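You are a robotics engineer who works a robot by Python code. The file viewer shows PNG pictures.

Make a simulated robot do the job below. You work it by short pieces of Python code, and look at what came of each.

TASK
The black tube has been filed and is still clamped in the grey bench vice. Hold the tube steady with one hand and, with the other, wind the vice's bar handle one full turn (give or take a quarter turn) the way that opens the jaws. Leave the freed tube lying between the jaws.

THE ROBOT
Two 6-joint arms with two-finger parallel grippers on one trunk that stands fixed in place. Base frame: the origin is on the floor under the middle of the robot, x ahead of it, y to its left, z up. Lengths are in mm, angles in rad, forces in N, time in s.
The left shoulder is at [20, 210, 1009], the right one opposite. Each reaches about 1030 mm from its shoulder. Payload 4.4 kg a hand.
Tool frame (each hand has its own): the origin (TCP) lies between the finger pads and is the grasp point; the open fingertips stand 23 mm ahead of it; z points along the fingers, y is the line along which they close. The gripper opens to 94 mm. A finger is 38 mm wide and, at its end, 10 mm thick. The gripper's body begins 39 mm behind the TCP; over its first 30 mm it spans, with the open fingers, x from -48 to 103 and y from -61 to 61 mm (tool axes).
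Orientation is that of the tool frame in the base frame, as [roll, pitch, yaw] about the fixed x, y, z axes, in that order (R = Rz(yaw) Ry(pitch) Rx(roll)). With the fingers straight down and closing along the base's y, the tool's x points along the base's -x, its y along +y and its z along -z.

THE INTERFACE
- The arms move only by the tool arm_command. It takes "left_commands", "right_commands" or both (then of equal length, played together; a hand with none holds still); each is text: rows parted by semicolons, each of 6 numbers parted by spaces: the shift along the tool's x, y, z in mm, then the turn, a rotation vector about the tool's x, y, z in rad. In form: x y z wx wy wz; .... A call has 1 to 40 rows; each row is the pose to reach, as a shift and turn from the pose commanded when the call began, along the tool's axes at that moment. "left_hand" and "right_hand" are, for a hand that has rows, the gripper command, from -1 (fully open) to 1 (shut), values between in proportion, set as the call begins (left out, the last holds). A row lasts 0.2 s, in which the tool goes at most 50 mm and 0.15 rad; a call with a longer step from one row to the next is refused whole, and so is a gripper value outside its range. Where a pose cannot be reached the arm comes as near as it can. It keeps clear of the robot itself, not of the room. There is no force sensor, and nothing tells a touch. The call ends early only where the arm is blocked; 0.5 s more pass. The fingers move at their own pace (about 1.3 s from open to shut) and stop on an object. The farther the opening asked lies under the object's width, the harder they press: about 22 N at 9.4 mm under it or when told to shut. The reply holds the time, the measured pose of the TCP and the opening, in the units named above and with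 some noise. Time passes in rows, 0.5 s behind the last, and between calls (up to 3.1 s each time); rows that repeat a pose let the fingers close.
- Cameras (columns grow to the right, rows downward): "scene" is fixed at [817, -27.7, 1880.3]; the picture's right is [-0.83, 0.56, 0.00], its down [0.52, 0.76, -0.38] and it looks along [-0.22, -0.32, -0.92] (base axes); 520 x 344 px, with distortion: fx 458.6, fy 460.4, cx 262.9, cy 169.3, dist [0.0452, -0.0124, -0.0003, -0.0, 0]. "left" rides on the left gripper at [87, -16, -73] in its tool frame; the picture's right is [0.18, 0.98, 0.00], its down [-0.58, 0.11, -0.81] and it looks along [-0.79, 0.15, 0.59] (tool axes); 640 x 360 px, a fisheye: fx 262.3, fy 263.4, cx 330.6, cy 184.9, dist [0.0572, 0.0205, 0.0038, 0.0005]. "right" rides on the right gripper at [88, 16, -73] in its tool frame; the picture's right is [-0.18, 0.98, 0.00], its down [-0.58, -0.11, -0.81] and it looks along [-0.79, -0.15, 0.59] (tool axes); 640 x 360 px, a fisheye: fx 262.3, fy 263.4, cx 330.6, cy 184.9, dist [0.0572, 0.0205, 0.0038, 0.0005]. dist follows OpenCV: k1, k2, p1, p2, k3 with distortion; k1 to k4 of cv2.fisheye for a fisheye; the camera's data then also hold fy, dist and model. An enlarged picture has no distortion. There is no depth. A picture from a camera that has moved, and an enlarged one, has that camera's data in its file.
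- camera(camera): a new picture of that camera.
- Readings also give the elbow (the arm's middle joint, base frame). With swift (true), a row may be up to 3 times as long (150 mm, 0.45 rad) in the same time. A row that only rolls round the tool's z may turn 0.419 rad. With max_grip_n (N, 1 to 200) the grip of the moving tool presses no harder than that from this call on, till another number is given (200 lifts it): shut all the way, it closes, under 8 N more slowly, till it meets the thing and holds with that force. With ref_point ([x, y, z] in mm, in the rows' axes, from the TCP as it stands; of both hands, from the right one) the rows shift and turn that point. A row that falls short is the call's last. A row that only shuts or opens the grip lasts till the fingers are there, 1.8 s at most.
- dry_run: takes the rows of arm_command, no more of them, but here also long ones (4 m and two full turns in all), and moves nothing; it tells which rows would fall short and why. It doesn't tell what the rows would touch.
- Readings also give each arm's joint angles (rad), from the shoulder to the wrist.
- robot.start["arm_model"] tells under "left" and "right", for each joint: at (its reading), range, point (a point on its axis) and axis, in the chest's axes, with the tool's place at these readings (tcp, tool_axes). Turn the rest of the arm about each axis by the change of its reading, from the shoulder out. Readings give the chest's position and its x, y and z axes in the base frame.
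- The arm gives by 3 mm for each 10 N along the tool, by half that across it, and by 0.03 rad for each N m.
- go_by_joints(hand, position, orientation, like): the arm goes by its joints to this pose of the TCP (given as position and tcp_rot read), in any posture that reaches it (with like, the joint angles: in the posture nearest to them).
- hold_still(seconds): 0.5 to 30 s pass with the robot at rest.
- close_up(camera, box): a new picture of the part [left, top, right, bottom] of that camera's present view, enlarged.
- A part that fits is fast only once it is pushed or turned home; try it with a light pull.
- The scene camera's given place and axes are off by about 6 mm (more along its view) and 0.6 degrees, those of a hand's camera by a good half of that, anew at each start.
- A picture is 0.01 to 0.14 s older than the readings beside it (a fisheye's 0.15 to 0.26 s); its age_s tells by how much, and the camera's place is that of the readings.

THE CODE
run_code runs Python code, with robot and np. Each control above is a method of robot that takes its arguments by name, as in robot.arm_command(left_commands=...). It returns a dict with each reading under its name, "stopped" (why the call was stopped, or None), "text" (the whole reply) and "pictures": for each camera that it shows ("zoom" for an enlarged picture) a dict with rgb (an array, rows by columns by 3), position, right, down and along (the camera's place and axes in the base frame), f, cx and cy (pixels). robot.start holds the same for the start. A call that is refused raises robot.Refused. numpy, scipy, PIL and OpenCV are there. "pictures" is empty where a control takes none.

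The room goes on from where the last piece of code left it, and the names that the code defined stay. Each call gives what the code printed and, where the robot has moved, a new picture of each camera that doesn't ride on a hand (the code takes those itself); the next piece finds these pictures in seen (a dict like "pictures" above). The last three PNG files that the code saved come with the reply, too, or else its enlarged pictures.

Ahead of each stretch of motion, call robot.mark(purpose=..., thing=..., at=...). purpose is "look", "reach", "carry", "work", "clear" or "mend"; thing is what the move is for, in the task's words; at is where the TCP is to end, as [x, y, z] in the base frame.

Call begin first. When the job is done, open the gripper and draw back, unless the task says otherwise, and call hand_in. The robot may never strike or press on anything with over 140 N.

Request:
begin()

```text
The code runs in /workdir/runs/start0.
time_s: 0.0
left_position: [529.6, -3.2, 1289.7]
left_tcp_rot: [3.141, -0.001, 2.729]
left_gripper_width: 94.1
left_joint angles: [-0.719, 0.464, 0.0, 1.381, -0.262, 1.534, 0.347]
left_elbow: [206.4, 193.0, 1438.3]
right_position: [429.2, -488.1, 1319.6]
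right_tcp_rot: [3.141, 0.002, 2.73]
right_gripper_width: 94.0
right_joint angles: [0.068, 0.014, 0.0, 1.499, -0.349, 1.599, 0.328]
right_elbow: [66.6, -374.3, 1448.0]
chest position: [0.9, -0.6, 1008.5]
chest axes: [[1.0, 0.0, 0.0], [0.0, 1.0, 0.0], [0.0, 0.0, 1.0]]
at 0 s; pictures: scene
```

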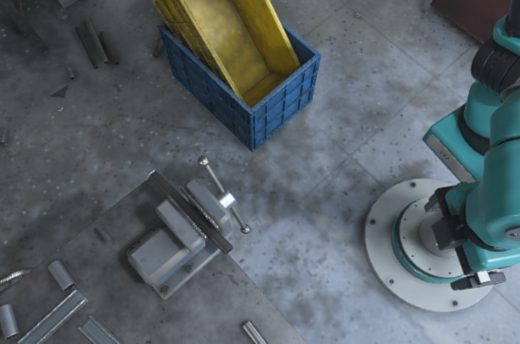

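```python
import json
from PIL import Image
print({k:(v if k not in('pictures',) else list(v.keys())) for k,v in robot.start.items()})
def sv(p,name,s=1):
    im=Image.fromarray(p['rgb'])
    if s!=1: im=im.resize((int(im.width*s),int(im.height*s)),Image.LANCZOS)
    im.save(name)
def meta(p): return {k:v for k,v in p.items() if k!='rgb'}
r=robot.close_up(camera='scene',box=[110,140,270,310])
z1=r['pictures']['zoom']; print(meta(z1), z1['rgb'].shape); sv(z1,'z1.png')
L=robot.camera(camera='left')['pictures']['left']; R=robot.camera(camera='right')['pictures']['right']
print(meta(L));print(meta(R))
sv(L,'L.png',1.5);sv(R,'R.png',1.5)
```

```text
{'stopped': None, 'text': 'time_s: 0.0\nleft_position: [529.6, -3.2, 1289.7]\nleft_tcp_rot: [3.141, -0.001, 2.729]\nleft_gripper_width: 94.1\nleft_joint angles: [-0.719, 0.464, 0.0, 1.381, -0.262, 1.534, 0.347]\nleft_elbow: [206.4, 193.0, 1438.3]\nright_position: [429.2, -488.1, 1319.6]\nright_tcp_rot: [3.141, 0.002, 2.73]\nright_gripper_width: 94.0\nright_joint angles: [0.068, 0.014, 0.0, 1.499, -0.349, 1.599, 0.328]\nright_elbow: [66.6, -374.3, 1448.0]\nchest position: [0.9, -0.6, 1008.5]\nchest axes: [[1.0, 0.0, 0.0], [0.0, 1.0, 0.0], [0.0, 0.0, 1.0]]', 'time_s': 0.0, 'left_position': [529.6, -3.2, 1289.7], 'left_tcp_rot': [3.141, -0.001, 2.729], 'left_gripper_width': 94.1, 'left_joint angles': [-0.719, 0.464, 0.0, 1.381, -0.262, 1.534, 0.347], 'left_elbow': [206.4, 193.0, 1438.3], 'right_position': [429.2, -488.1, 1319.6], 'right_tcp_rot': [3.141, 0.002, 2.73], 'right_gripper_width': 94.0, 'right_joint angles': [0.068, 0.014, 0.0, 1.499, -0.349, 1.599, 0.328], 'right_elbow': [66.6, -374.3, 1448.0], 'chest position': [0.9, -0.6, 1008.5], 'chest axes': [[1.0, 0.0, 0.0], [0.0, 1.0, 0.0], [0.0, 0.0, 1.0]], 'pictures': ['scene', 'right',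 'left'], 'arm_model': {'left': {'at': [-0.71977, 0.46356, 0.0, 1.38073, -0.26093, 1.53467, 0.34784], 'range': [[-2.25147, 2.25147], [-1.46608, 2.05949], [0.0, 0.0], [0.03491, 2.56563], [-2.86234, 2.86234], [-2.00713, 2.00713], [-3.00197, 3.00197]], 'point': [[20.0, 148.4, -167.7], [20.0, 209.6, 0.0], [67.2, 213.8, 132.0], [204.8, 194.6, 431.2], [299.0, 119.6, 466.5], [530.0, -2.7, 457.5], [530.0, -2.7, 387.5]], 'axis': [[0.0, 0.3429, 0.9394], [0.6592, 0.7064, -0.2579], [0.0, 0.0, 0.0], [0.6592, 0.7064, -0.2579], [-0.724, 0.6888, 0.0361], [0.6893, 0.7245, 0.0], [-0.0001, 0.0, 1.0]], 'slides': [False, False, False, False, False, False, False], 'tcp': [530.0, -2.7, 280.5], 'tool_axes': [[-0.9161, 0.401, -0.0001], [0.401, 0.9161, 0.0], [0.0001, 0.0, -1.0]]}, 'right': {'at': [0.06859, 0.01466, 0.0, 1.49871, -0.34854, 1.59925, 0.32777], 'range': [[-2.25147, 2.25147], [-1.46608, 2.05949], [0.0, 0.0], [0.03491, 2.56563], [-2.86234, 2.86234], [-2.00713, 2.00713], [-3.00197, 3.00197]], 'point': [[20.0, -148.4, -167.7], [20.0, -209.6, 0.0], [22.1, -257.8, 131.7], [67.7, -372.8, 437.5], [183.5, -396.7, 479.7], [428.4, -488.2, 487.3], [428.5, -488.1, 417.3]], 'axis': [[0.0, 0.3429, -0.9394], [0.0685, 0.9372, 0.3421], [0.0, 0.0, 0.0], [0.0685, 0.9372, 0.3421], [0.996, -0.0839, 0.0305], [0.084, 0.9965, 0.0007], [0.0021, 0.0006, -1.0]], 'slides': [False, False, False, False, False, False, False], 'tcp': [428.8, -488.1, 310.3], 'tool_axes': [[-0.9164, 0.4003, -0.0017], [0.4003, 0.9164, 0.0013], [0.0021, 0.0006, -1.0]]}}}
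{'position': array([ 817. ,  -27.7, 1880.3]), 'right': array([-0.826 ,  0.5637,  0.    ]), 'down': array([ 0.5203,  0.7624, -0.3849]), 'along': array([-0.217 , -0.3179, -0.923 ]), 'f': 942.0, 'cx': 408.9, 'cy': 59.8, 'age_s': 0.079} (347, 520, 3)
{'position': array([ 445. ,   19.1, 1361.7]), 'right': array([ 0.2266,  0.9739, -0.001 ]), 'down': array([ 0.5767, -0.1334,  0.8061]), 'along': array([ 0.7849, -0.1833, -0.5919]), 'f': 262.3, 'cx': 330.6, 'cy': 184.9, 'fy': 263.4, 'dist': array([0.0572, 0.0205, 0.0038, 0.0005]), 'model': 'fisheye', 'age_s': 0.22}
{'position': array([ 355.6, -438.3, 1391.5]), 'right': array([0.5625, 0.8268, 0.0028]), 'down': array([ 0.4867, -0.3338,  0.8073]), 'along': array([ 0.6685, -0.4527, -0.5902]), 'f': 262.3, 'cx': 330.6, 'cy': 184.9, 'fy': 263.4, 'dist': array([0.0572, 0.0205, 0.0038, 0.0005]), 'model': 'fisheye', 'age_s': 0.212}
at 0 s; pictures: z1.png, L.png, R.png
```

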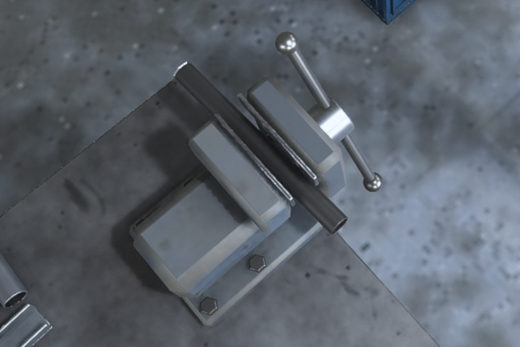

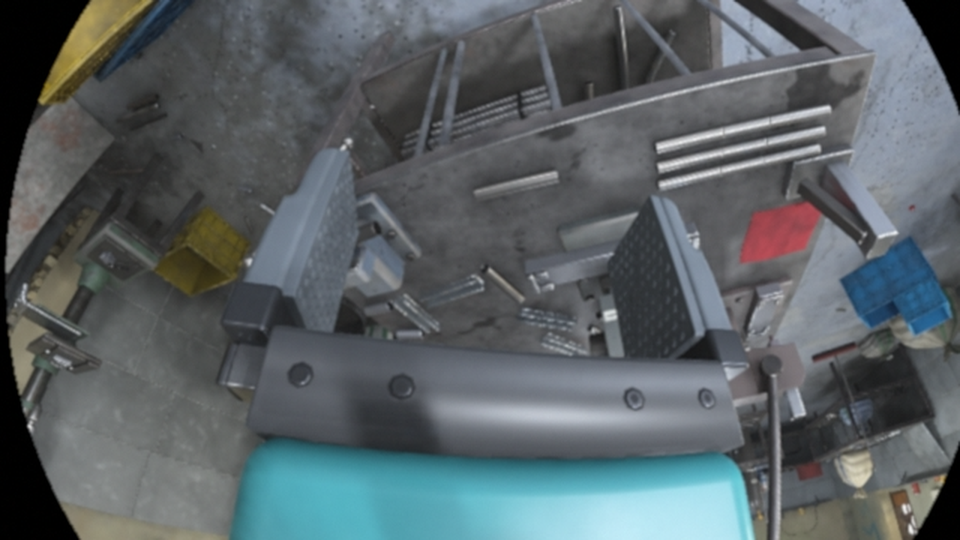

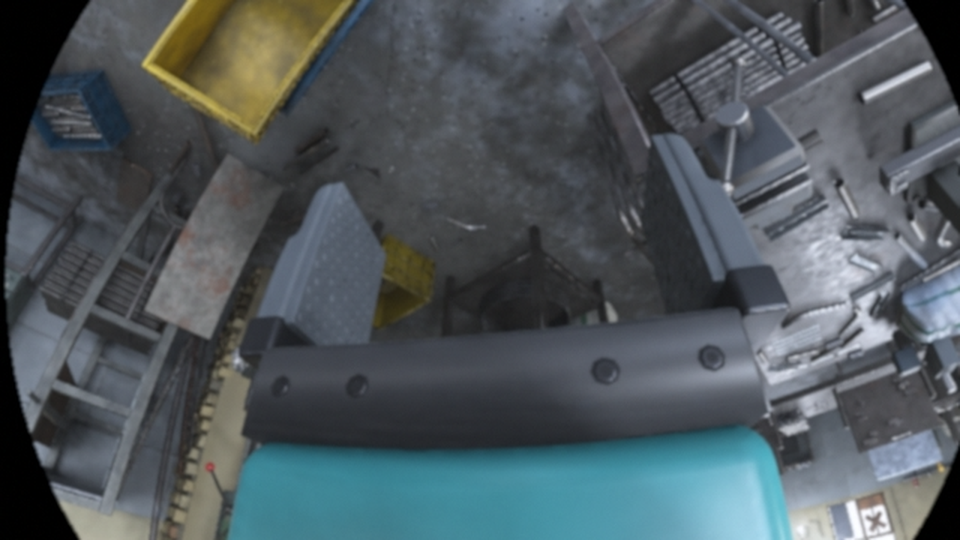

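```python
r=robot.close_up(camera='scene',box=[185,145,265,245]); z2=r['pictures']['zoom']; print(meta(z2),z2['rgb'].shape); sv(z2,'z2.png',2)
r=robot.close_up(camera='right',box=[430,10,580,160]); z3=r['pictures']['zoom']; print(meta(z3),z3['rgb'].shape); sv(z3,'z3.png',2)
r=robot.close_up(camera='scene',box=[135,160,245,270]); z4=r['pictures']['zoom']; print(meta(z4),z4['rgb'].shape); sv(z4,'z4.png',2)
print(r['text'])
```

```text
{'position': array([ 817. ,  -27.7, 1880.3]), 'right': array([-0.826 ,  0.5637,  0.    ]), 'down': array([ 0.5203,  0.7624, -0.3849]), 'along': array([-0.217 , -0.3179, -0.923 ]), 'f': 1597.9, 'cx': 391.8, 'cy': 84.2, 'age_s': 0.079} (347, 520, 3)
{'position': array([ 355.6, -438.3, 1391.5]), 'right': array([0.5625, 0.8268, 0.0028]), 'down': array([ 0.4867, -0.3338,  0.8073]), 'along': array([ 0.6685, -0.4527, -0.5902]), 'f': 602.9, 'cx': -238.6, 'cy': 656.2, 'age_s': 0.212} (640, 640, 3)
{'position': array([ 817. ,  -27.7, 1880.3]), 'right': array([-0.826 ,  0.5637,  0.    ]), 'down': array([ 0.5203,  0.7624, -0.3849]), 'along': array([-0.217 , -0.3179, -0.923 ]), 'f': 1453.5, 'cx': 490.1, 'cy': 29.2, 'age_s': 0.079} (347, 520, 3)
3.17 times; it has an f, cx and cy of its own
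at 0 s; pictures: z2.png, z3.png, z4.png
```

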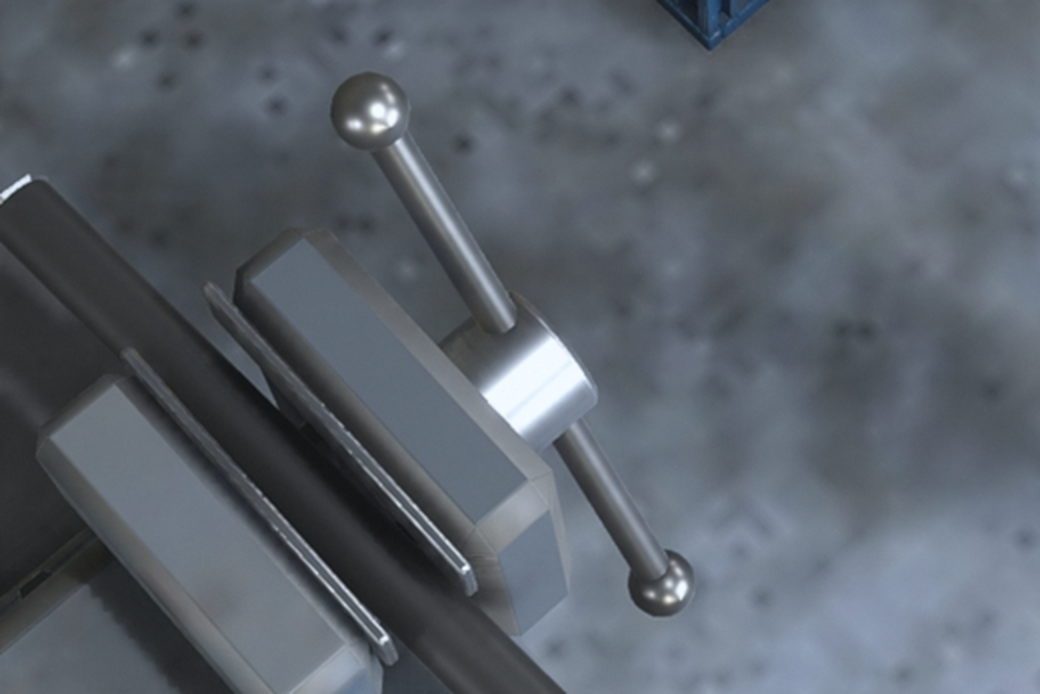

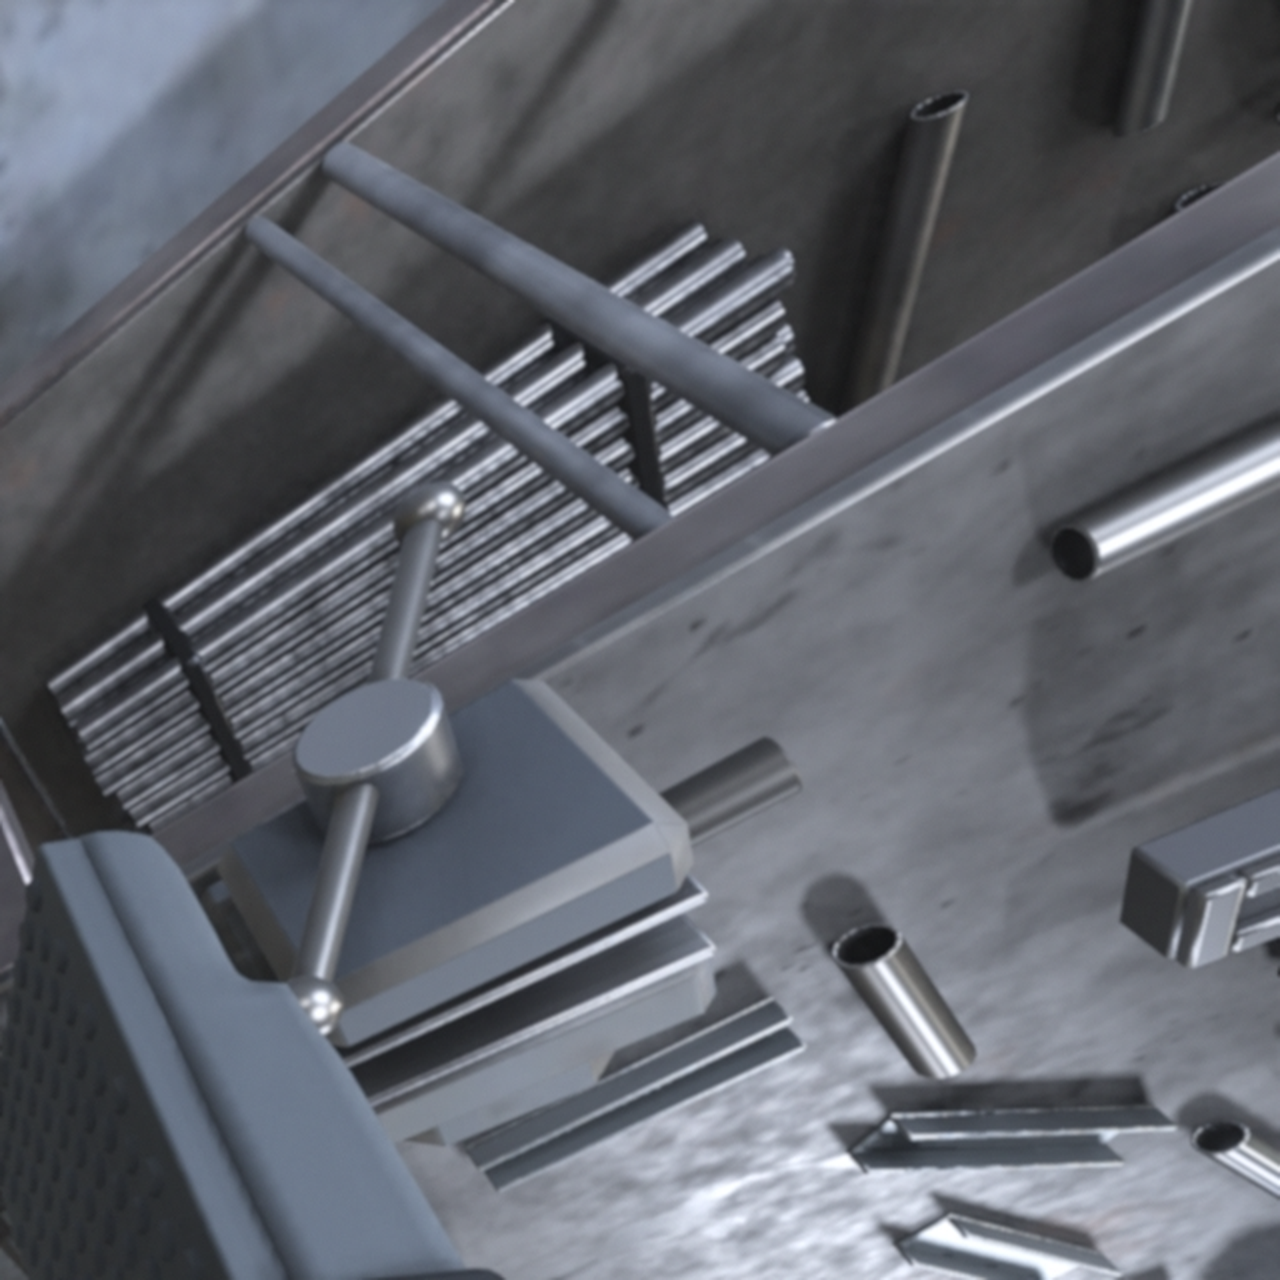

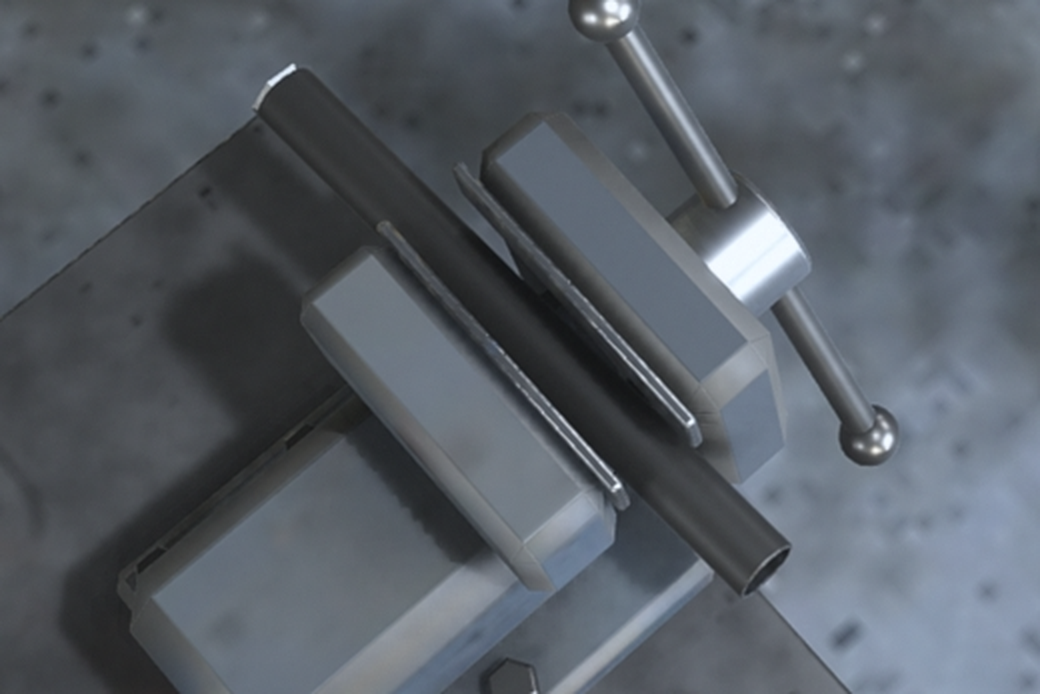

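```python
import cv2
np.set_printoptions(precision=3,suppress=True)
def ray(p,u,v,s=1):
    u=(u+0.5)/s-0.5; v=(v+0.5)/s-0.5
    if 'dist' in p and p.get('model')=='fisheye':
        K=np.array([[p['f'],0,p['cx']],[0,p['fy'],p['cy']],[0,0,1.]])
        x,y=cv2.fisheye.undistortPoints(np.array([[[u,v]]],float),K,np.array(p['dist'],float))[0,0]
    elif 'dist' in p:
        K=np.array([[p['f'],0,p['cx']],[0,p['fy'],p['cy']],[0,0,1.]])
        x,y=cv2.undistortPoints(np.array([[[u,v]]],float),K,np.array(p['dist'],float))[0,0]
    else:
        x=(u-p['cx'])/p['f']; y=(v-p['cy'])/p['f']
    d=x*np.array(p['right'])+y*np.array(p['down'])+np.array(p['along'])
    return np.array(p['position'],float), d/np.linalg.norm(d)
def tri(*rs):
    A=np.zeros((3,3));b=np.zeros(3)
    for o,d in rs:
        M=np.eye(3)-np.outer(d,d);A+=M;b+=M@o
    X=np.linalg.solve(A,b)
    return X,[round(float(np.linalg.norm(np.cross(X-o,d))),1) for o,d in rs]
def atz(r,z):
    o,d=r; return o+d*(z-o[2])/d[2]
def proj(p,X,s=1):
    X=np.array(X,float)-p['position']; c=np.array([X@p['right'],X@p['down'],X@p['along']])
    if p.get('model')=='fisheye':
        r_=np.hypot(c[0],c[1]); th=np.arctan2(r_,c[2]); k=p['dist']
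        td=th*(1+k[0]*th**2+k[1]*th**4+k[2]*th**6+k[3]*th**8)
        u=p['f']*td*c[0]/r_+p['cx']; v=p['fy']*td*c[1]/r_+p['cy']
    elif 'dist' in p:
        K=np.array([[p['f'],0,p['cx']],[0,p['fy'],p['cy']],[0,0,1.]])
        u,v=cv2.projectPoints(c[None],np.zeros(3),np.zeros(3),K,np.array(p['dist'],float))[0][0,0]
    else:
        u=p['f']*c[0]/c[2]+p['cx']; v=p['f']*c[1]/c[2]+p['cy']
    return np.array([(u+.5)*s-.5,(v+.5)*s-.5])
A,e=tri(ray(z2,370,111,2),ray(z3,315,1007,2));print('A',A,e)
B,e=tri(ray(z2,661,583,2),ray(z3,429,513,2));print('B',B,e)
print('len',np.linalg.norm(A-B),(A+B)/2,(A-B)/np.linalg.norm(A-B))
for X,rr in((A,19.75),(B,16.7)): print('ball r',rr/1597.9*((X-z2['position'])@z2['along']))
T,e=tri(ray(z4,767,570,2),ray(z3,786,762,2));print('tube end',T,e)
for n,a,b in [('plate mov',(697,430),(706,893)),('plate fix',(624,492),(714,946))]:
    print(n,tri(ray(z4,*a,2),ray(z3,*b,2)))
print(atz(ray(z4,275,88,2),T[2]))
```

```text
A [ 711.667 -374.373 1085.739] [4.5, 4.5]
B [ 696.163 -268.79   896.29 ] [3.0, 3.0]
len 217.43667315831792 [ 703.915 -321.582  991.014] [ 0.071 -0.486  0.871]
ball r 10.709234138905638
ball r 10.56728054154342
tube end [ 759.198 -220.881 1020.61 ] [2.8, 2.8]
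plate mov (array([ 757.166, -258.669, 1060.572]), [1.6, 1.6])
plate fix (array([ 784.217, -254.779, 1060.689]), [1.8, 1.8])
[ 806.544 -442.412 1020.61 ]
at 0 s; pictures: none, as the robot has not moved
```

```python
r=robot.close_up(camera='left',box=[140,70,300,230]); z5=r['pictures']['zoom']; print(meta(z5),z5['rgb'].shape); sv(z5,'z5.png',1.5)
r=robot.close_up(camera='scene',box=[180,205,266,262]); z6=r['pictures']['zoom']; print(meta(z6),z6['rgb'].shape); sv(z6,'z6.png',2)
r=robot.close_up(camera='scene',box=[100,190,330,343]); z7=r['pictures']['zoom']; print(meta(z7),z7['rgb'].shape); sv(z7,'z7.png',2)
```

```text
{'position': array([ 445. ,   19.1, 1361.7]), 'right': array([ 0.227,  0.974, -0.001]), 'down': array([ 0.577, -0.133,  0.806]), 'along': array([ 0.785, -0.183, -0.592]), 'f': 819.1, 'cx': 736.1, 'cy': 458.4, 'age_s': 0.22} (640, 640, 3)
{'position': array([ 817. ,  -27.7, 1880.3]), 'right': array([-0.826,  0.564,  0.   ]), 'down': array([ 0.52 ,  0.762, -0.385]), 'along': array([-0.217, -0.318, -0.923]), 'f': 2775.7, 'cx': 501.0, 'cy': -213.2, 'age_s': 0.079} (347, 520, 3)
{'position': array([ 817. ,  -27.7, 1880.3]), 'right': array([-0.826,  0.564,  0.   ]), 'down': array([ 0.52 ,  0.762, -0.385]), 'along': array([-0.217, -0.318, -0.923]), 'f': 1041.1, 'cx': 367.8, 'cy': -45.2, 'age_s': 0.079} (347, 520, 3)
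at 0 s; pictures: z5.png, z6.png, z7.png
```

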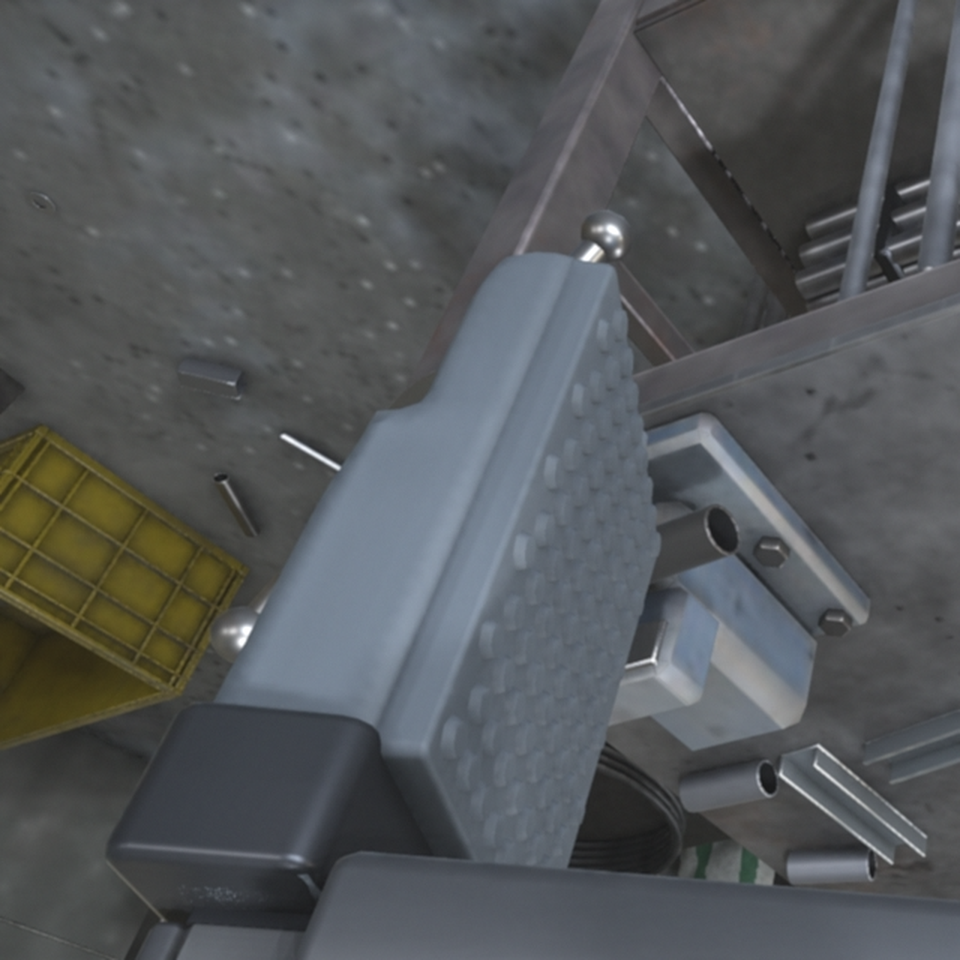

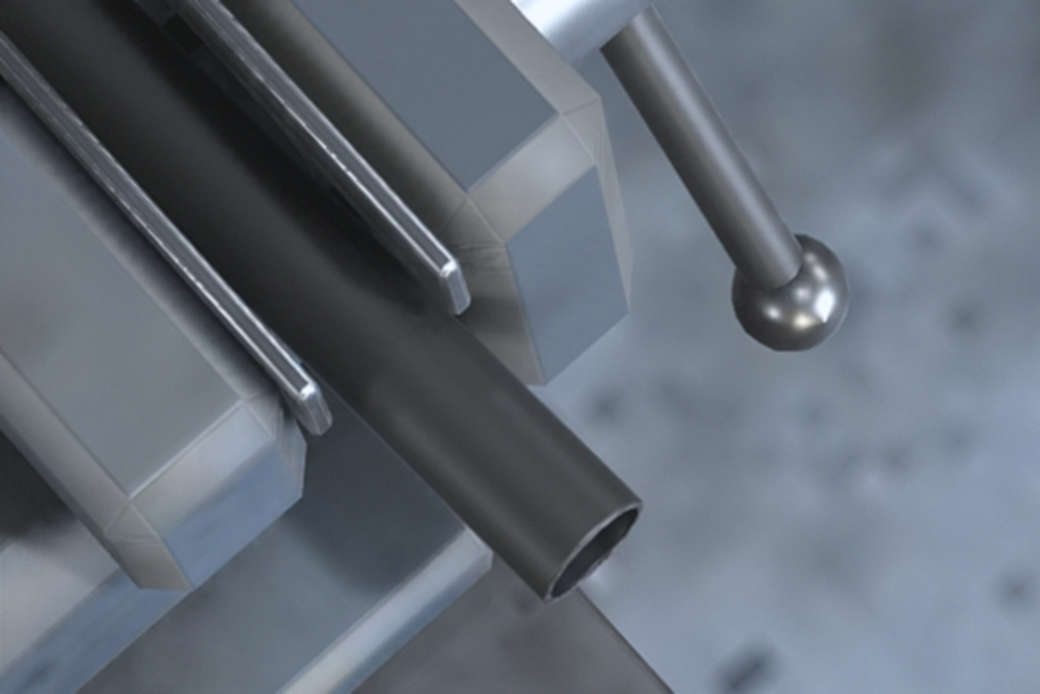

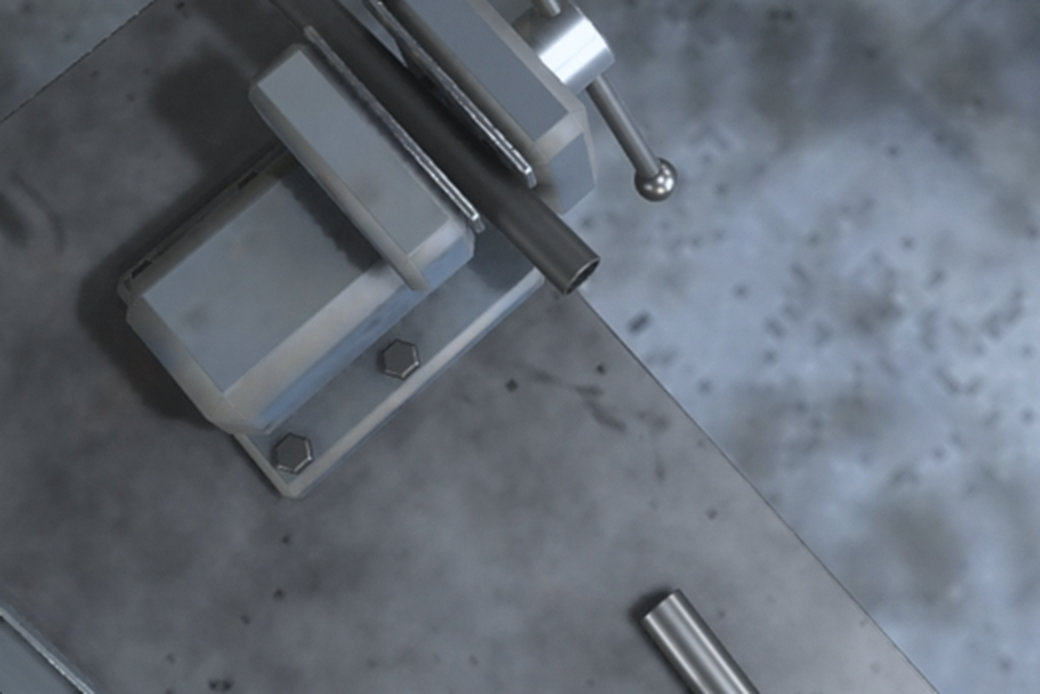

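```python
from scipy.spatial.transform import Rotation as Rot
from scipy.optimize import least_squares
def camR(p): 
    M=np.array([p['right'],p['down'],p['along']],float).T
    U,_,Vt=np.linalg.svd(M); return U@Vt
obs={ 
 'A':[('s',z2,370,111,2),('r',z3,315,1007,2),('l',z5,238,634,1.5)],
 'B':[('s',z2,661,583,2),('r',z3,429,513,2),('l',z5,605,236,1.5)],
 'T':[('s',z6,595,551,2),('r',z3,783,764,2),('l',z5,722,531,1.5)],
 'b1':[('s',z7,400,357,2),('l',z5,772,553,1.5)],
 'b2':[('s',z7,293,452,2),('l',z5,836,623,1.5)],
 'pf':[('s',z6,308,392,2),('r',z3,711,948,2),('l',z5,655,662,1.5)],
 'pm':[('s',z6,450,267,2),('r',z3,704,895,2)],
 'j1':[('s',z6,557,114,2),('r',z3,672,853,2)],
 'j2':[('s',z6,468,192,2),('r',z3,676,890,2)],
 'j3':[('s',z2,255,278,2),('r',z3,343,1045,2)],
 'lt':[('s',z7,660,603,2),('r',z3,1075,552,2)],
}
def corr(p,c,x):
    i='slr'.index(c); dx=x[6*i:6*i+3]; dr=x[6*i+3:6*i+6]
    R0=camR(p); R1=R0@Rot.from_rotvec(dr).as_matrix()
    q=dict(p); q['position']=np.array(p['position'])+R0@dx; q['right'],q['down'],q['along']=R1.T
    return q
def ba(obs,extra=None):
    names=list(obs)
    X0=np.array([tri(*[ray(p,u,v,s) for c,p,u,v,s in obs[n]])[0] for n in names])
    sig=np.array([4,4,7,.007,.007,.007]+[2.2,2.2,2.2,.005,.005,.005]*2)
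    def f(x):
        res=list(x[:18]/sig); P=dict(zip(names,x[18:].reshape(-1,3)))
        for n in names:
            for c,p,u,v,s in obs[n]:
                o,d=ray(corr(p,c,x),u,v,s); res+=list(np.cross(P[n]-o,d)/0.7)
        if extra: res+=extra(P)
        return np.array(res)
    s=least_squares(f,np.r_[np.zeros(18),X0.ravel()],x_scale=np.r_[sig,np.ones(X0.size)])
    return s.x[:18],dict(zip(names,s.x[18:].reshape(-1,3))),s
ex=lambda P:[(P['b1'][2]-P['b2'][2])/1,(P['pf'][2]-P['pm'][2])/1,(P['j1'][2]-P['j2'][2])/1,(P['j3'][2]-P['j2'][2])/1]
cx_,P,s=ba(obs,ex); print(cx_.reshape(3,6), s.cost)
for n in P: print(n,P[n],[round(float(np.linalg.norm(np.cross(P[n]-ray(corr(p,c,cx_),u,v,s_)[0],ray(corr(p,c,cx_),u,v,s_)[1]))),1) for c,p,u,v,s_ in obs[n]])
T2=atz(ray(corr(z4,'s',cx_),275,88,2),P['T'][2]); print('far end',T2)
t=(P['T']-T2);print(np.linalg.norm(t));t/=np.linalg.norm(t); a=np.array([t[1],-t[0],0]); print(a,np.arctan2(a[1],a[0]))
print('bolts yaw',np.arctan2(*(P['b2']-P['b1'])[[1,0]]))
H=(P['A']+P['B'])/2; V=np.array([a,t,[0,0,1]])
print('H',H,np.linalg.norm(P['A']-P['B']))
for n in P: print(n,V@(P[n]-H))
print('T2',V@(T2-H))
```

```text
[[ 0.899  3.169  0.077 -0.005  0.004  0.002]
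 [-0.788  0.352 -0.072 -0.    -0.003 -0.001]
 [-0.201 -0.051 -0.153 -0.001  0.004  0.001]] 8.741220125824782
A [ 713.104 -369.808 1082.787] [1.4, 1.2, 0.8]
B [ 698.292 -263.225  892.773] [0.5, 0.3, 0.6]
T [ 761.668 -215.562 1018.312] [0.3, 0.2, 0.2]
b1 [ 843.964 -245.72   950.228] [0.4, 0.5]
b2 [ 903.142 -237.02   949.851] [0.2, 0.3]
pf [ 787.171 -250.711 1059.51 ] [0.4, 0.4, 0.6]
pm [ 759.02  -255.138 1059.709] [0.2, 0.2]
j1 [ 732.695 -265.701 1061.218] [0.1, 0.2]
j2 [ 750.46  -263.229 1060.932] [0.2, 0.2]
j3 [ 763.147 -356.79  1060.778] [0.7, 0.7]
lt [806.007 -95.381 938.442] [0.1, 0.1]
far end [ 806.739 -434.163 1018.312]
223.19943462975283
[0.979 0.202 0.   ] 0.20333182295861119
bolts yaw 0.145965911424129
H [ 705.698 -316.516  987.78 ] 218.36863831705998
A [ -3.508 -53.689  95.007]
B [  3.508  53.689 -95.007]
T [75.203 87.573 30.532]
b1 [149.714  41.417 -37.552]
b2 [209.429  37.988 -37.929]
pf [93.083 47.997 71.73 ]
pm [64.618 49.346 71.929]
j1 [36.702 44.317 73.438]
j2 [54.6   43.151 73.152]
j3 [ 48.133 -51.045  72.998]
lt [142.897 196.324 -49.338]
T2 [  75.203 -135.627   30.532]
at 0 s; pictures: none, as the robot has not moved
```

```python
def plane(p,c,a_,b_,s):
    q=corr(p,c,cx_); o,d1=ray(q,*a_,s); _,d2=ray(q,*b_,s); n=np.cross(d1,d2); return o,n/np.linalg.norm(n)
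pl=[plane(z4,'s',(275,88),(767,570),2),plane(z3,'r',(678,817),(783,764),2),plane(z5,'l',(656,552),(722,531),1.5)]
for i,j in((0,1),(0,2),(1,2)):
    d=np.cross(pl[i][1],pl[j][1]); d/=np.linalg.norm(d); print(i,j,d*np.sign(d[1]))
r=robot.close_up(camera='scene',box=[140,163,226,220]); z8=r['pictures']['zoom']; sv(z8,'z8.png',2)
r=robot.close_up(camera='right',box=[485,80,560,155]); z9=r['pictures']['zoom']; sv(z9,'z9.png',1.5)
r=robot.close_up(camera='left',box=[225,145,290,210]); z10=r['pictures']['zoom']; sv(z10,'z10.png',1.5)
```

```text
0 1 [-0.198  0.98   0.033]
0 2 [-0.197  0.979  0.046]
1 2 [-0.163  0.987  0.003]
at 0 s; pictures: z8.png, z9.png, z10.png
```

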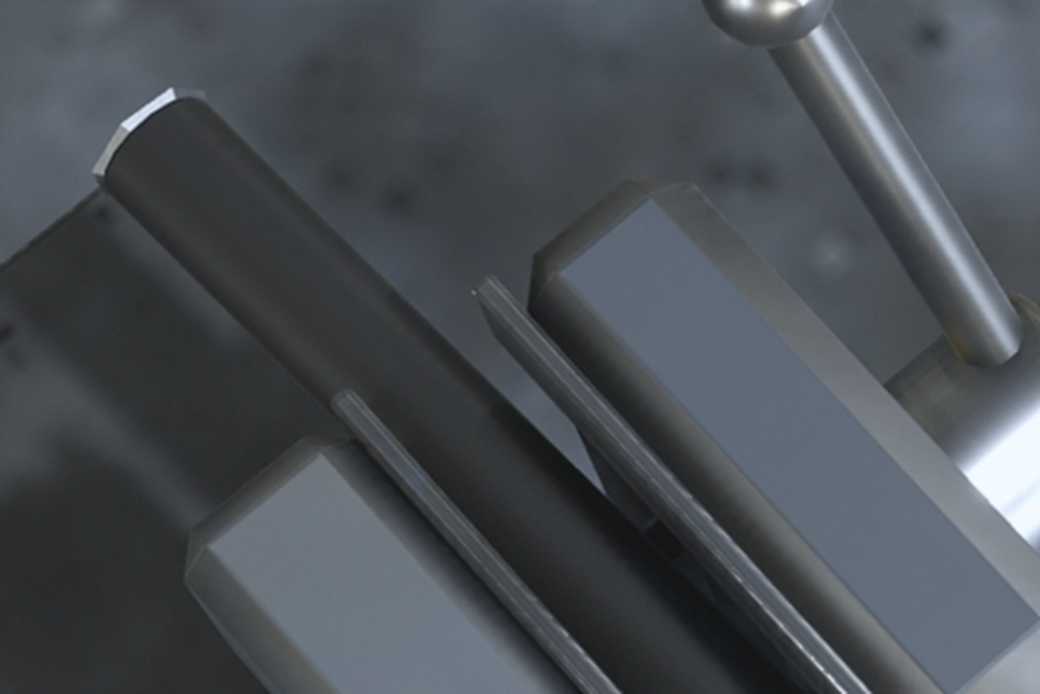

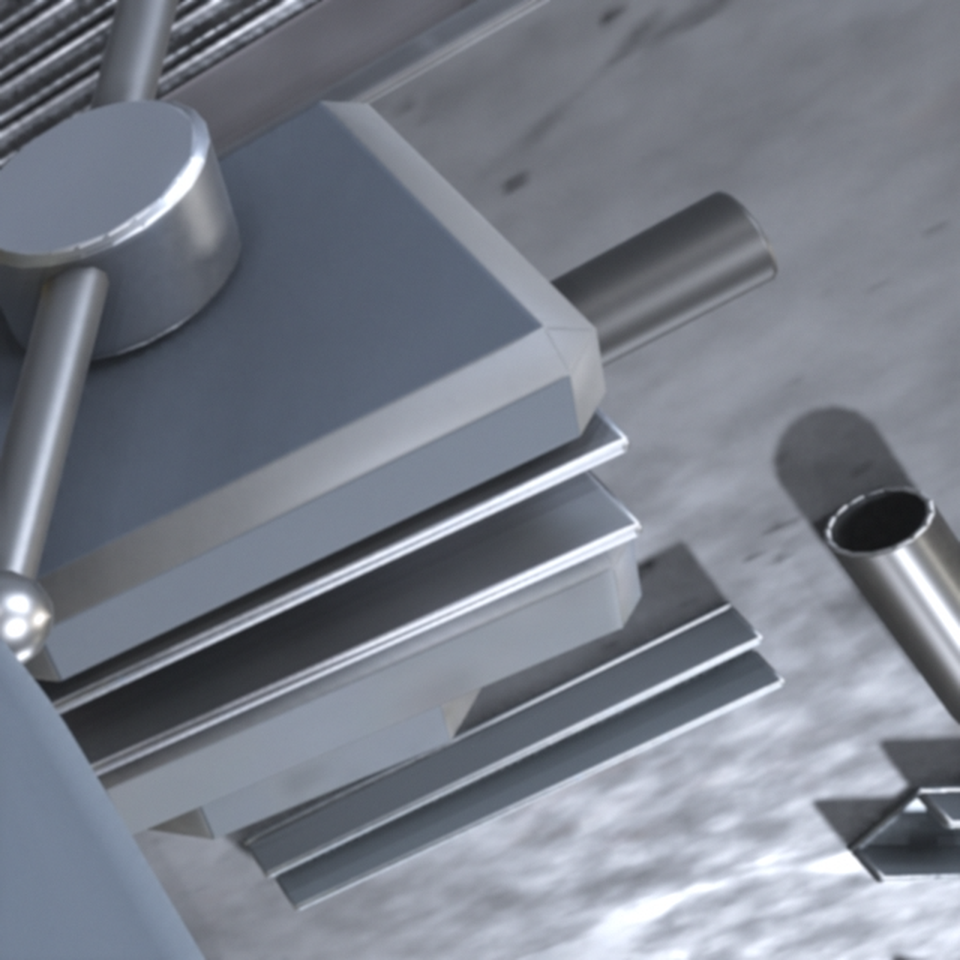

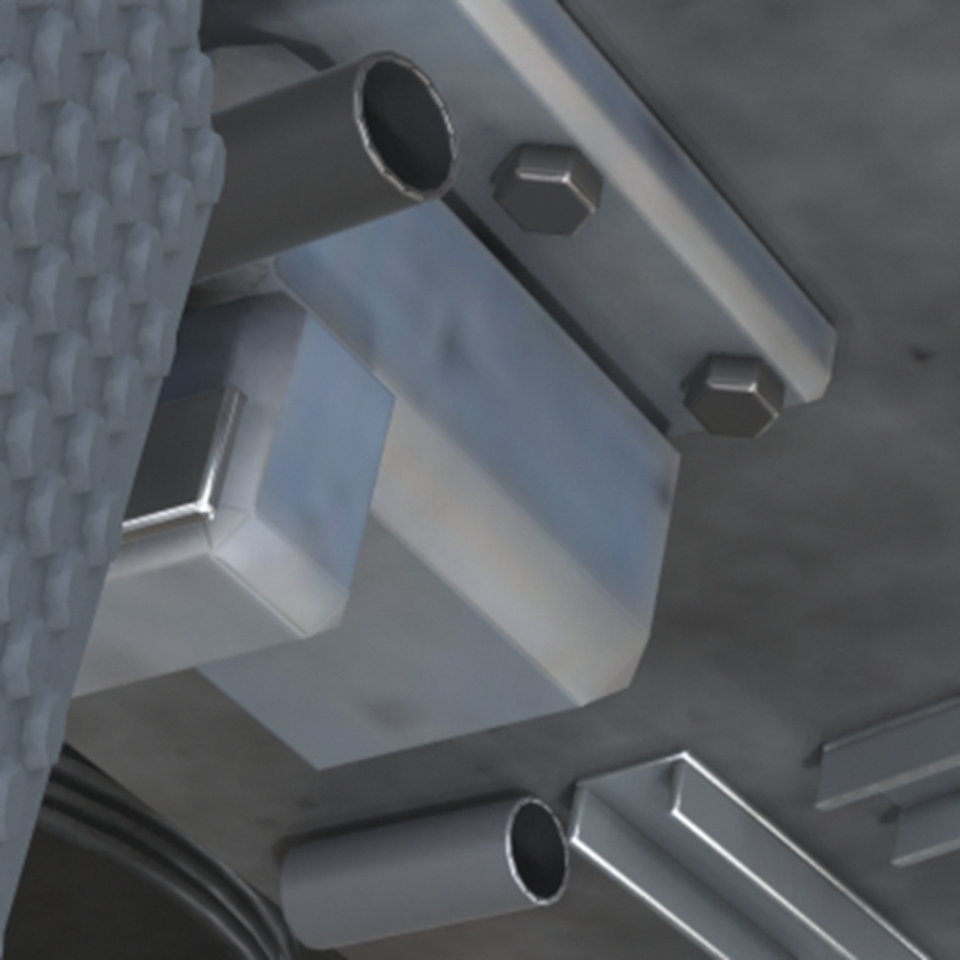

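```python
AM=robot.start['arm_model']; CH=np.array(robot.start['chest position'])
def fk(h,q,pts=False):
    m=AM[h]; R=np.eye(3); p=np.zeros(3); out=[]
    for i in range(7):
        pt=np.array(m['point'][i]); out.append(R@pt+p+CH)
        ax=np.array(m['axis'][i]); 
        if np.linalg.norm(ax)<.5: continue
        Ri=Rot.from_rotvec(ax/np.linalg.norm(ax)*(q[i]-m['at'][i])).as_matrix()
        p=p+R@(pt-Ri@pt); R=R@Ri
    Rt=R@np.array(m['tool_axes']).T; U,_,Vt=np.linalg.svd(Rt)
    return (R@np.array(m['tcp'])+p+CH,U@Vt,out) if pts else (R@np.array(m['tcp'])+p+CH,U@Vt)
IDX=[0,1,3,4,5,6]
def ik(h,p,R,q0):
    def f(x):
        q=np.zeros(7); q[IDX]=x; pp,RR=fk(h,q)
        return np.r_[(pp-p)/200,Rot.from_matrix(R.T@RR).as_rotvec()]
    s=least_squares(f,np.array(q0,float)[IDX]); q=np.zeros(7); q[IDX]=s.x
    return q,np.linalg.norm(s.fun)
qL=np.array(robot.start['left_joint angles']); qR=np.array(robot.start['right_joint angles'])
yaw=0.142; a=np.array([np.cos(yaw),np.sin(yaw),0]); l=np.array([-a[1],a[0],0]); up=np.array([0,0,1.]); V=np.array([a,l,up])
for n in P: print(n,V@(P[n]-H))
# phi: clock angle seen from robot, CCW from top (top -> left)
def rad(phi): return np.cos(phi)*up+np.sin(phi)*l
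phiA=np.arctan2((P['A']-H)@l,(P['A']-H)@up); print('phiA',np.degrees(phiA))
def hp(phi,r=70,back=12,inward=True):
    x=-rad(phi) if inward else rad(phi); z=a; y=np.cross(z,x)
    return H+r*rad(phi)-back*a,np.array([x,y,z]).T
for name,ph0,inw in(('A in',phiA,True),('B in',phiA+np.pi,True),('A out',phiA,False),('B out',phiA+np.pi,False)):
    q=np.array([0.2,0.1,0,1.9,0,-0.8,0.]); print(name)
    for k in range(0,361,45):
        q,e=ik('right',*hp(ph0+np.radians(k),inward=inw),q); print(k,q,round(e,4),fk('right',q,True)[2][3])
```

```text
A [ -0.21  -53.803  95.007]
B [  0.21   53.803 -95.007]
T [69.694 92.017 30.532]
b1 [146.894  50.516 -37.552]
b2 [206.707  50.753 -37.929]
pf [89.966 53.612 71.73 ]
pm [61.472 53.214 71.929]
j1 [33.917 46.483 73.438]
j2 [51.853 46.416 73.152]
j3 [ 51.172 -47.998  72.998]
lt [130.595 204.713 -49.338]
phiA -29.52318926252992
A in
0 [ 0.15   0.536  0.     2.07  -0.335 -1.011  0.337] 0.0 [ 291.986 -379.269 1352.367]
45 [ 0.045  0.533  0.     2.111 -0.208 -1.033 -0.518] 0.0 [ 293.392 -352.815 1363.077]
90 [-0.013  0.606  0.     2.143 -0.133 -1.133 -1.351] 0.0 [ 320.91  -330.371 1348.894]
135 [ 0.012  0.712  0.     2.149 -0.154 -1.244 -2.145] 0.0 [ 357.294 -326.383 1314.533]
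180 [ 0.105  0.781  0.     2.121 -0.248 -1.29  -2.915] 0.0 [ 377.061 -349.624 1280.578]
225 [ 0.207  0.775  0.     2.078 -0.359 -1.25  -3.658] 0.0 [ 369.611 -383.729 1270.426]
270 [ 0.259  0.704  0.     2.045 -0.429 -1.162 -4.384] 0.0 [ 343.715 -403.603 1289.041]
315 [ 0.236  0.608  0.     2.043 -0.424 -1.068 -5.134] 0.0 [ 313.338 -399.918 1322.831]
360 [ 0.15   0.536  0.     2.07  -0.335 -1.011 -5.946] 0.0 [ 291.986 -379.269 1352.367]
B in
0 [ 0.105  0.781  0.     2.121 -0.248 -1.29  -2.915] 0.0 [ 377.061 -349.624 1280.578]
45 [ 0.207  0.775  0.     2.078 -0.359 -1.25  -3.658] 0.0 [ 369.611 -383.729 1270.426]
90 [ 0.259  0.704  0.     2.045 -0.429 -1.162 -4.384] 0.0 [ 343.715 -403.603 1289.041]
135 [ 0.236  0.608  0.     2.043 -0.424 -1.068 -5.134] 0.0 [ 313.338 -399.918 1322.831]
180 [ 0.15   0.536  0.     2.07  -0.335 -1.011 -5.946] 0.0 [ 291.986 -379.269 1352.367]
225 [ 0.045  0.533  0.     2.111 -0.208 -1.033 -6.801] 0.0 [ 293.392 -352.815 1363.077]
270 [-0.013  0.606  0.     2.143 -0.133 -1.133 -7.635] 0.0 [ 320.91  -330.371 1348.894]
315 [ 0.012  0.712  0.     2.149 -0.154 -1.244 -8.428] 0.0 [ 357.294 -326.383 1314.533]
360 [ 0.105  0.781  0.     2.121 -0.248 -1.29  -9.198] 0.0 [ 377.061 -349.624 1280.578]
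A out
0 [ 0.15   0.536  0.     2.07  -0.336 -1.011 -2.804] 0.0 [ 291.888 -379.314 1352.422]
45 [ 0.045  0.532  0.     2.111 -0.208 -1.033 -3.659] 0.0 [ 293.268 -352.8   1363.178]
90 [-0.013  0.606  0.     2.143 -0.133 -1.133 -4.493] 0.0 [ 320.842 -330.287 1348.983]
135 [ 0.012  0.712  0.     2.149 -0.153 -1.244 -5.287] 0.0 [ 357.331 -326.256 1314.54 ]
180 [ 0.105  0.781  0.     2.121 -0.248 -1.29  -6.056] 0.0 [ 377.167 -349.547 1280.478]
225 [ 0.207  0.775  0.     2.078 -0.359 -1.25  -6.8  ] 0.0 [ 369.71  -383.754 1270.278]
270 [ 0.259  0.704  0.     2.045 -0.43  -1.162 -7.525] 0.0 [ 343.759 -403.693 1288.928]
315 [ 0.237  0.608  0.     2.042 -0.425 -1.068 -8.275] 0.0 [ 313.31  -400.007 1322.804]
360 [ 0.15   0.536  0.     2.07  -0.336 -1.011 -9.087] 0.0 [ 291.888 -379.314 1352.422]
B out
0 [ 0.105  0.781  0.     2.121 -0.248 -1.29   0.227] 0.0 [ 377.167 -349.547 1280.478]
45 [ 0.207  0.775  0.     2.078 -0.359 -1.25  -0.516] 0.0 [ 369.71  -383.754 1270.278]
90 [ 0.259  0.704  0.     2.045 -0.43  -1.162 -1.242] 0.0 [ 343.759 -403.693 1288.928]
135 [ 0.237  0.608  0.     2.042 -0.425 -1.068 -1.992] 0.0 [ 313.31  -400.007 1322.804]
180 [ 0.15   0.536  0.     2.07  -0.336 -1.011 -2.804] 0.0 [ 291.888 -379.314 1352.422]
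225 [ 0.045  0.532  0.     2.111 -0.208 -1.033 -3.659] 0.0 [ 293.268 -352.8   1363.178]
270 [-0.013  0.606  0.     2.143 -0.133 -1.133 -4.493] 0.0 [ 320.842 -330.287 1348.983]
315 [ 0.012  0.712  0.     2.149 -0.153 -1.244 -5.287] 0.0 [ 357.331 -326.256 1314.54 ]
360 [ 0.105  0.781  0.     2.121 -0.248 -1.29  -6.056] 0.0 [ 377.167 -349.547 1280.478]
at 0 s; pictures: none, as the robot has not moved
```

```python
def Rz_(v): return Rot.from_rotvec(v).as_matrix()
tdir=np.array([-0.198,0.98,0.]); tdir/=np.linalg.norm(tdir); ta=np.array([tdir[1],-tdir[0],0])
def lpose(t,mode):
    z=-tdir*np.cos(t)-up*np.sin(t)
    y={'top':-ta,'low':ta}.get(mode)
    if y is None:
        x={'far':ta,'near':-ta}[mode]; y=np.cross(z,x)
    else: x=np.cross(y,z)
    return P['T']-tdir*8,np.array([x,y,z]).T
p0,R0=fk('left',qL)
for mode in('top','low','far','near'):
  for t in(0,20,40,55):
    p1,R1=lpose(np.radians(t),mode); q=qL.copy(); rv=Rot.from_matrix(R0.T@R1).as_rotvec(); qs=[]
    for s_ in np.linspace(0,1,11)[1:]:
        q,e=ik('left',p0+(p1-p0)*s_,R0@Rz_(rv*s_),q); qs.append(q)
    qs=np.array(qs)
    print(mode,t,q,round(e,4),'rot',round(np.linalg.norm(rv),2),'min|J6|',np.abs(qs[:,5]).min().round(2),fk('left',q,True)[2][3],fk('left',q,True)[2][5])
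```

```text
top 0 [-0.339  1.183  0.     0.936  1.534  0.932  1.06 ] 0.0 rot 2.48 min|J6| 0.93 [ 443.764  116.512 1190.008] [ 728.2    -49.909 1018.295]
top 20 [-0.419  1.133  0.     0.914  1.049  0.777  1.476] 0.0 rot 2.37 min|J6| 0.78 [ 423.604   95.95  1221.482] [ 730.316  -60.366 1078.835]
top 40 [-0.504  1.14   0.     0.852  0.505  0.814  1.955] 0.0 rot 2.28 min|J6| 0.81 [ 407.913   62.902 1230.283] [ 736.404  -90.489 1132.076]
top 55 [-0.555  1.193  0.     0.736  0.181  0.989  2.221] 0.0 rot 2.23 min|J6| 0.99 [ 403.183   32.592 1215.987] [ 743.151 -123.881 1163.296]
low 0 [-0.339  1.183  0.     0.936  1.534  0.932 -2.082] 0.0 rot 1.79 min|J6| 0.47 [ 443.76   116.513 1190.018] [ 728.202  -49.908 1018.316]
low 20 [-0.419  1.133  0.     0.914  1.049  0.777 -1.666] 0.0 rot 1.51 min|J6| 0.58 [ 423.6     95.944 1221.487] [ 730.318  -60.373 1078.855]
low 40 [-0.504  1.14   0.     0.852  0.505  0.814 -1.186] 0.0 rot 1.27 min|J6| 0.74 [ 407.912   62.891 1230.279] [ 736.408  -90.502 1132.092]
low 55 [-0.555  1.193  0.     0.736  0.181  0.989 -0.92 ] 0.0 rot 1.12 min|J6| 0.93 [ 403.184   32.575 1215.972] [ 743.155 -123.897 1163.308]
far 0 [-0.339  1.183  0.     0.936 -4.749  0.932  2.631] 0.0 rot 2.71 min|J6| 0.05 [ 443.759  116.515 1190.021] [ 728.191  -49.911 1018.306]
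far 20 [-0.419  1.133  0.     0.914  1.049  0.777 -3.236] 0.0 rot 2.64 min|J6| 0.14 [ 423.598   95.949 1221.493] [ 730.307  -60.372 1078.846]
far 40 [-0.504  1.14   0.     0.852  0.505  0.814 -2.757] 0.0 rot 2.59 min|J6| 0.49 [ 407.908   62.899 1230.291] [ 736.396  -90.499 1132.084]
far 55 [-0.555  1.193  0.     0.736  0.181  0.989 -2.491] 0.0 rot 2.56 min|J6| 0.77 [ 403.178   32.587 1215.992] [ 743.143 -123.892 1163.302]
near 0 [-0.339  1.183  0.     0.936  1.534  0.932 -0.511] 0.0 rot 1.66 min|J6| 0.87 [ 443.765  116.51  1190.005] [ 728.211  -49.906 1018.305]
near 20 [-0.419  1.133  0.     0.914  1.049  0.777 -0.095] 0.0 rot 1.35 min|J6| 0.78 [ 423.606   95.944 1221.476] [ 730.327  -60.367 1078.844]
near 40 [-0.504  1.14   0.     0.852  0.505  0.814  0.385] 0.0 rot 1.06 min|J6| 0.81 [ 407.917   62.894 1230.271] [ 736.416  -90.493 1132.083]
near 55 [-0.555  1.193  0.     0.736  0.181  0.989  0.651] 0.0 rot 0.86 min|J6| 0.99 [ 403.189   32.58  1215.967] [ 743.163 -123.886 1163.301]
at 0 s; pictures: none, as the robot has not moved
```

```python
for uv in((580,290),(935,690)): print('bench edge',V@(atz(ray(corr(z7,'s',cx_),*uv,2),927)-H))
def pose(st,h): return np.array(st[h+'_position'],float),Rot.from_euler('xyz',st[h+'_tcp_rot']).as_matrix()
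cmd={h:fk(h,AM[h]['at']) for h in('left','right')}
for h in cmd: print(h,cmd[h][0],pose(robot.start,h)[0],Rot.from_matrix(cmd[h][1].T@pose(robot.start,h)[1]).as_rotvec())
def rows(h,poses,base=None):
    p0,R0=base or cmd[h]
    return '; '.join(' '.join(f'{v:.4f}' for v in np.r_[R0.T@(p-p0),Rot.from_matrix(R0.T@R).as_rotvec()]) for p,R in poses)
def steps(h,poses,base=None):
    ps=[base or cmd[h]]+list(poses)
    return max(np.linalg.norm(b[0]-a_[0]) for a_,b in zip(ps,ps[1:])),max(Rot.from_matrix(a_[1].T@b[1]).magnitude() for a_,b in zip(ps,ps[1:]))
def ease(n,k=3):
    w=np.minimum(1,np.minimum(np.arange(1,n+1),np.arange(n,0,-1))/(k+0.0)); return np.cumsum(w)/w.sum()
phiB=phiA+np.pi; RG=68; DEL=0.45
def crank(phi,roll,back=9,r=None):
    x=-rad(roll); return H+(r or RG)*rad(phi)-back*a,np.array([x,np.cross(a,x),a]).T
pg,Rg=crank(phiB,phiB+DEL)
qg,e=ik('right',pg,Rg,[.1,.78,0,2.1,-.25,-1.29,2.9]); print('grasp q',qg)
# pre-grasp: back, a little above and pitched down
Rp=Rz_(l*np.radians(18))@Rg; pp=pg-95*a+55*up
qp,e=ik('right',pp,Rp,qg); print('pre q',qp,pp)
pl_,Rl=lpose(np.radians(18),'top'); plp=pl_-75*Rl[:,2]
qlp,e=ik('left',plp,Rl,[-.4,1.1,0,.9,1.05,.78,1.48]); print('left pre',qlp,plp)
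N=30
q0R=np.array(AM['right']['at']);q0L=np.array(AM['left']['at'])
PR=[fk('right',q0R+(qp-q0R)*s_) for s_ in ease(N)]
PL=[fk('left',q0L+(qlp-q0L)*s_) for s_ in ease(N)]
print(steps('right',PR),steps('left',PL))
for i in range(0,N,2): print(i,PR[i][0],PR[i][1][:,2],PL[i][0],PL[i][1][:,2])
print(robot.dry_run(left_commands=rows('left',PL),right_commands=rows('right',PR))['text'])
```

```text
bench edge [ 66.153  76.898 -60.78 ]
bench edge [ 67.333 309.994 -60.78 ]
left [ 530.9   -3.3 1289. ] [ 529.6   -3.2 1289.7] [-0.001  0.001 -0.   ]
right [ 429.7 -488.7 1318.8] [ 429.2 -488.1 1319.6] [ 0.001 -0.    -0.   ]
grasp q [ 0.105  0.779  0.     2.113 -0.248 -1.28   2.921]
pre q [ 0.059  0.465  0.     2.336 -0.098 -0.888  2.873] [ 598.002 -298.063  983.609]
left pre [-0.343  1.002  0.     1.085  1.127  0.823  1.349] [ 749.126 -153.487 1041.489]
(np.float64(26.089618345676136), 0.11048599681196544) (np.float64(15.440867552348262), 0.0944483144212838)
0 [ 436.217 -486.589 1313.017] [ 0.018  0.002 -1.   ] [ 532.741   -6.351 1285.125] [-0.009 -0.016 -1.   ]
2 [ 467.325 -475.166 1284.347] [ 0.094  0.014 -0.995] [ 541.903  -21.507 1266.252] [-0.05  -0.096 -0.994]
4 [ 501.248 -459.815 1250.675] [ 0.185  0.034 -0.982] [ 552.979  -39.374 1244.736] [-0.094 -0.193 -0.977]
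6 [ 531.257 -443.121 1218.078] [ 0.273  0.06  -0.96 ] [ 564.396  -56.717 1224.461] [-0.131 -0.29  -0.948]
8 [ 557.207 -425.59  1186.825] [ 0.358  0.088 -0.93 ] [ 576.397  -73.332 1205.38 ] [-0.157 -0.385 -0.909]
10 [ 579.019 -407.734 1157.148] [ 0.438  0.116 -0.891] [ 589.191  -89.004 1187.395] [-0.173 -0.477 -0.862]
12 [ 596.673 -390.052 1129.245] [ 0.515  0.144 -0.845] [ 602.941 -103.508 1170.363] [-0.178 -0.563 -0.807]
14 [ 610.196 -373.013 1103.276] [ 0.587  0.167 -0.792] [ 617.763 -116.619 1154.099] [-0.17  -0.644 -0.746]
16 [ 619.655 -357.035 1079.368] [ 0.654  0.185 -0.733] [ 633.715 -128.118 1138.386] [-0.151 -0.717 -0.681]
18 [ 625.149 -342.473 1057.619] [ 0.716  0.197 -0.67 ] [ 650.799 -137.797 1122.981] [-0.119 -0.781 -0.613]
20 [ 626.8   -329.611 1038.105] [ 0.773  0.201 -0.602] [ 668.954 -145.471 1107.627] [-0.076 -0.835 -0.546]
22 [ 624.749 -318.655 1020.89 ] [ 0.824  0.196 -0.531] [ 688.063 -150.982 1092.058] [-0.022 -0.877 -0.48 ]
24 [ 619.149 -309.728 1006.03 ] [ 0.87   0.184 -0.458] [ 707.951 -154.204 1076.01 ] [ 0.041 -0.908 -0.417]
26 [ 610.172 -302.875  993.583] [ 0.909  0.163 -0.384] [ 728.395 -155.053 1059.231] [ 0.112 -0.926 -0.36 ]
28 [ 600.244 -298.727  985.097] [ 0.937  0.14  -0.322] [ 745.663 -153.916 1044.522] [ 0.175 -0.932 -0.317]
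every row is in reach
at 0 s; pictures: scene
```

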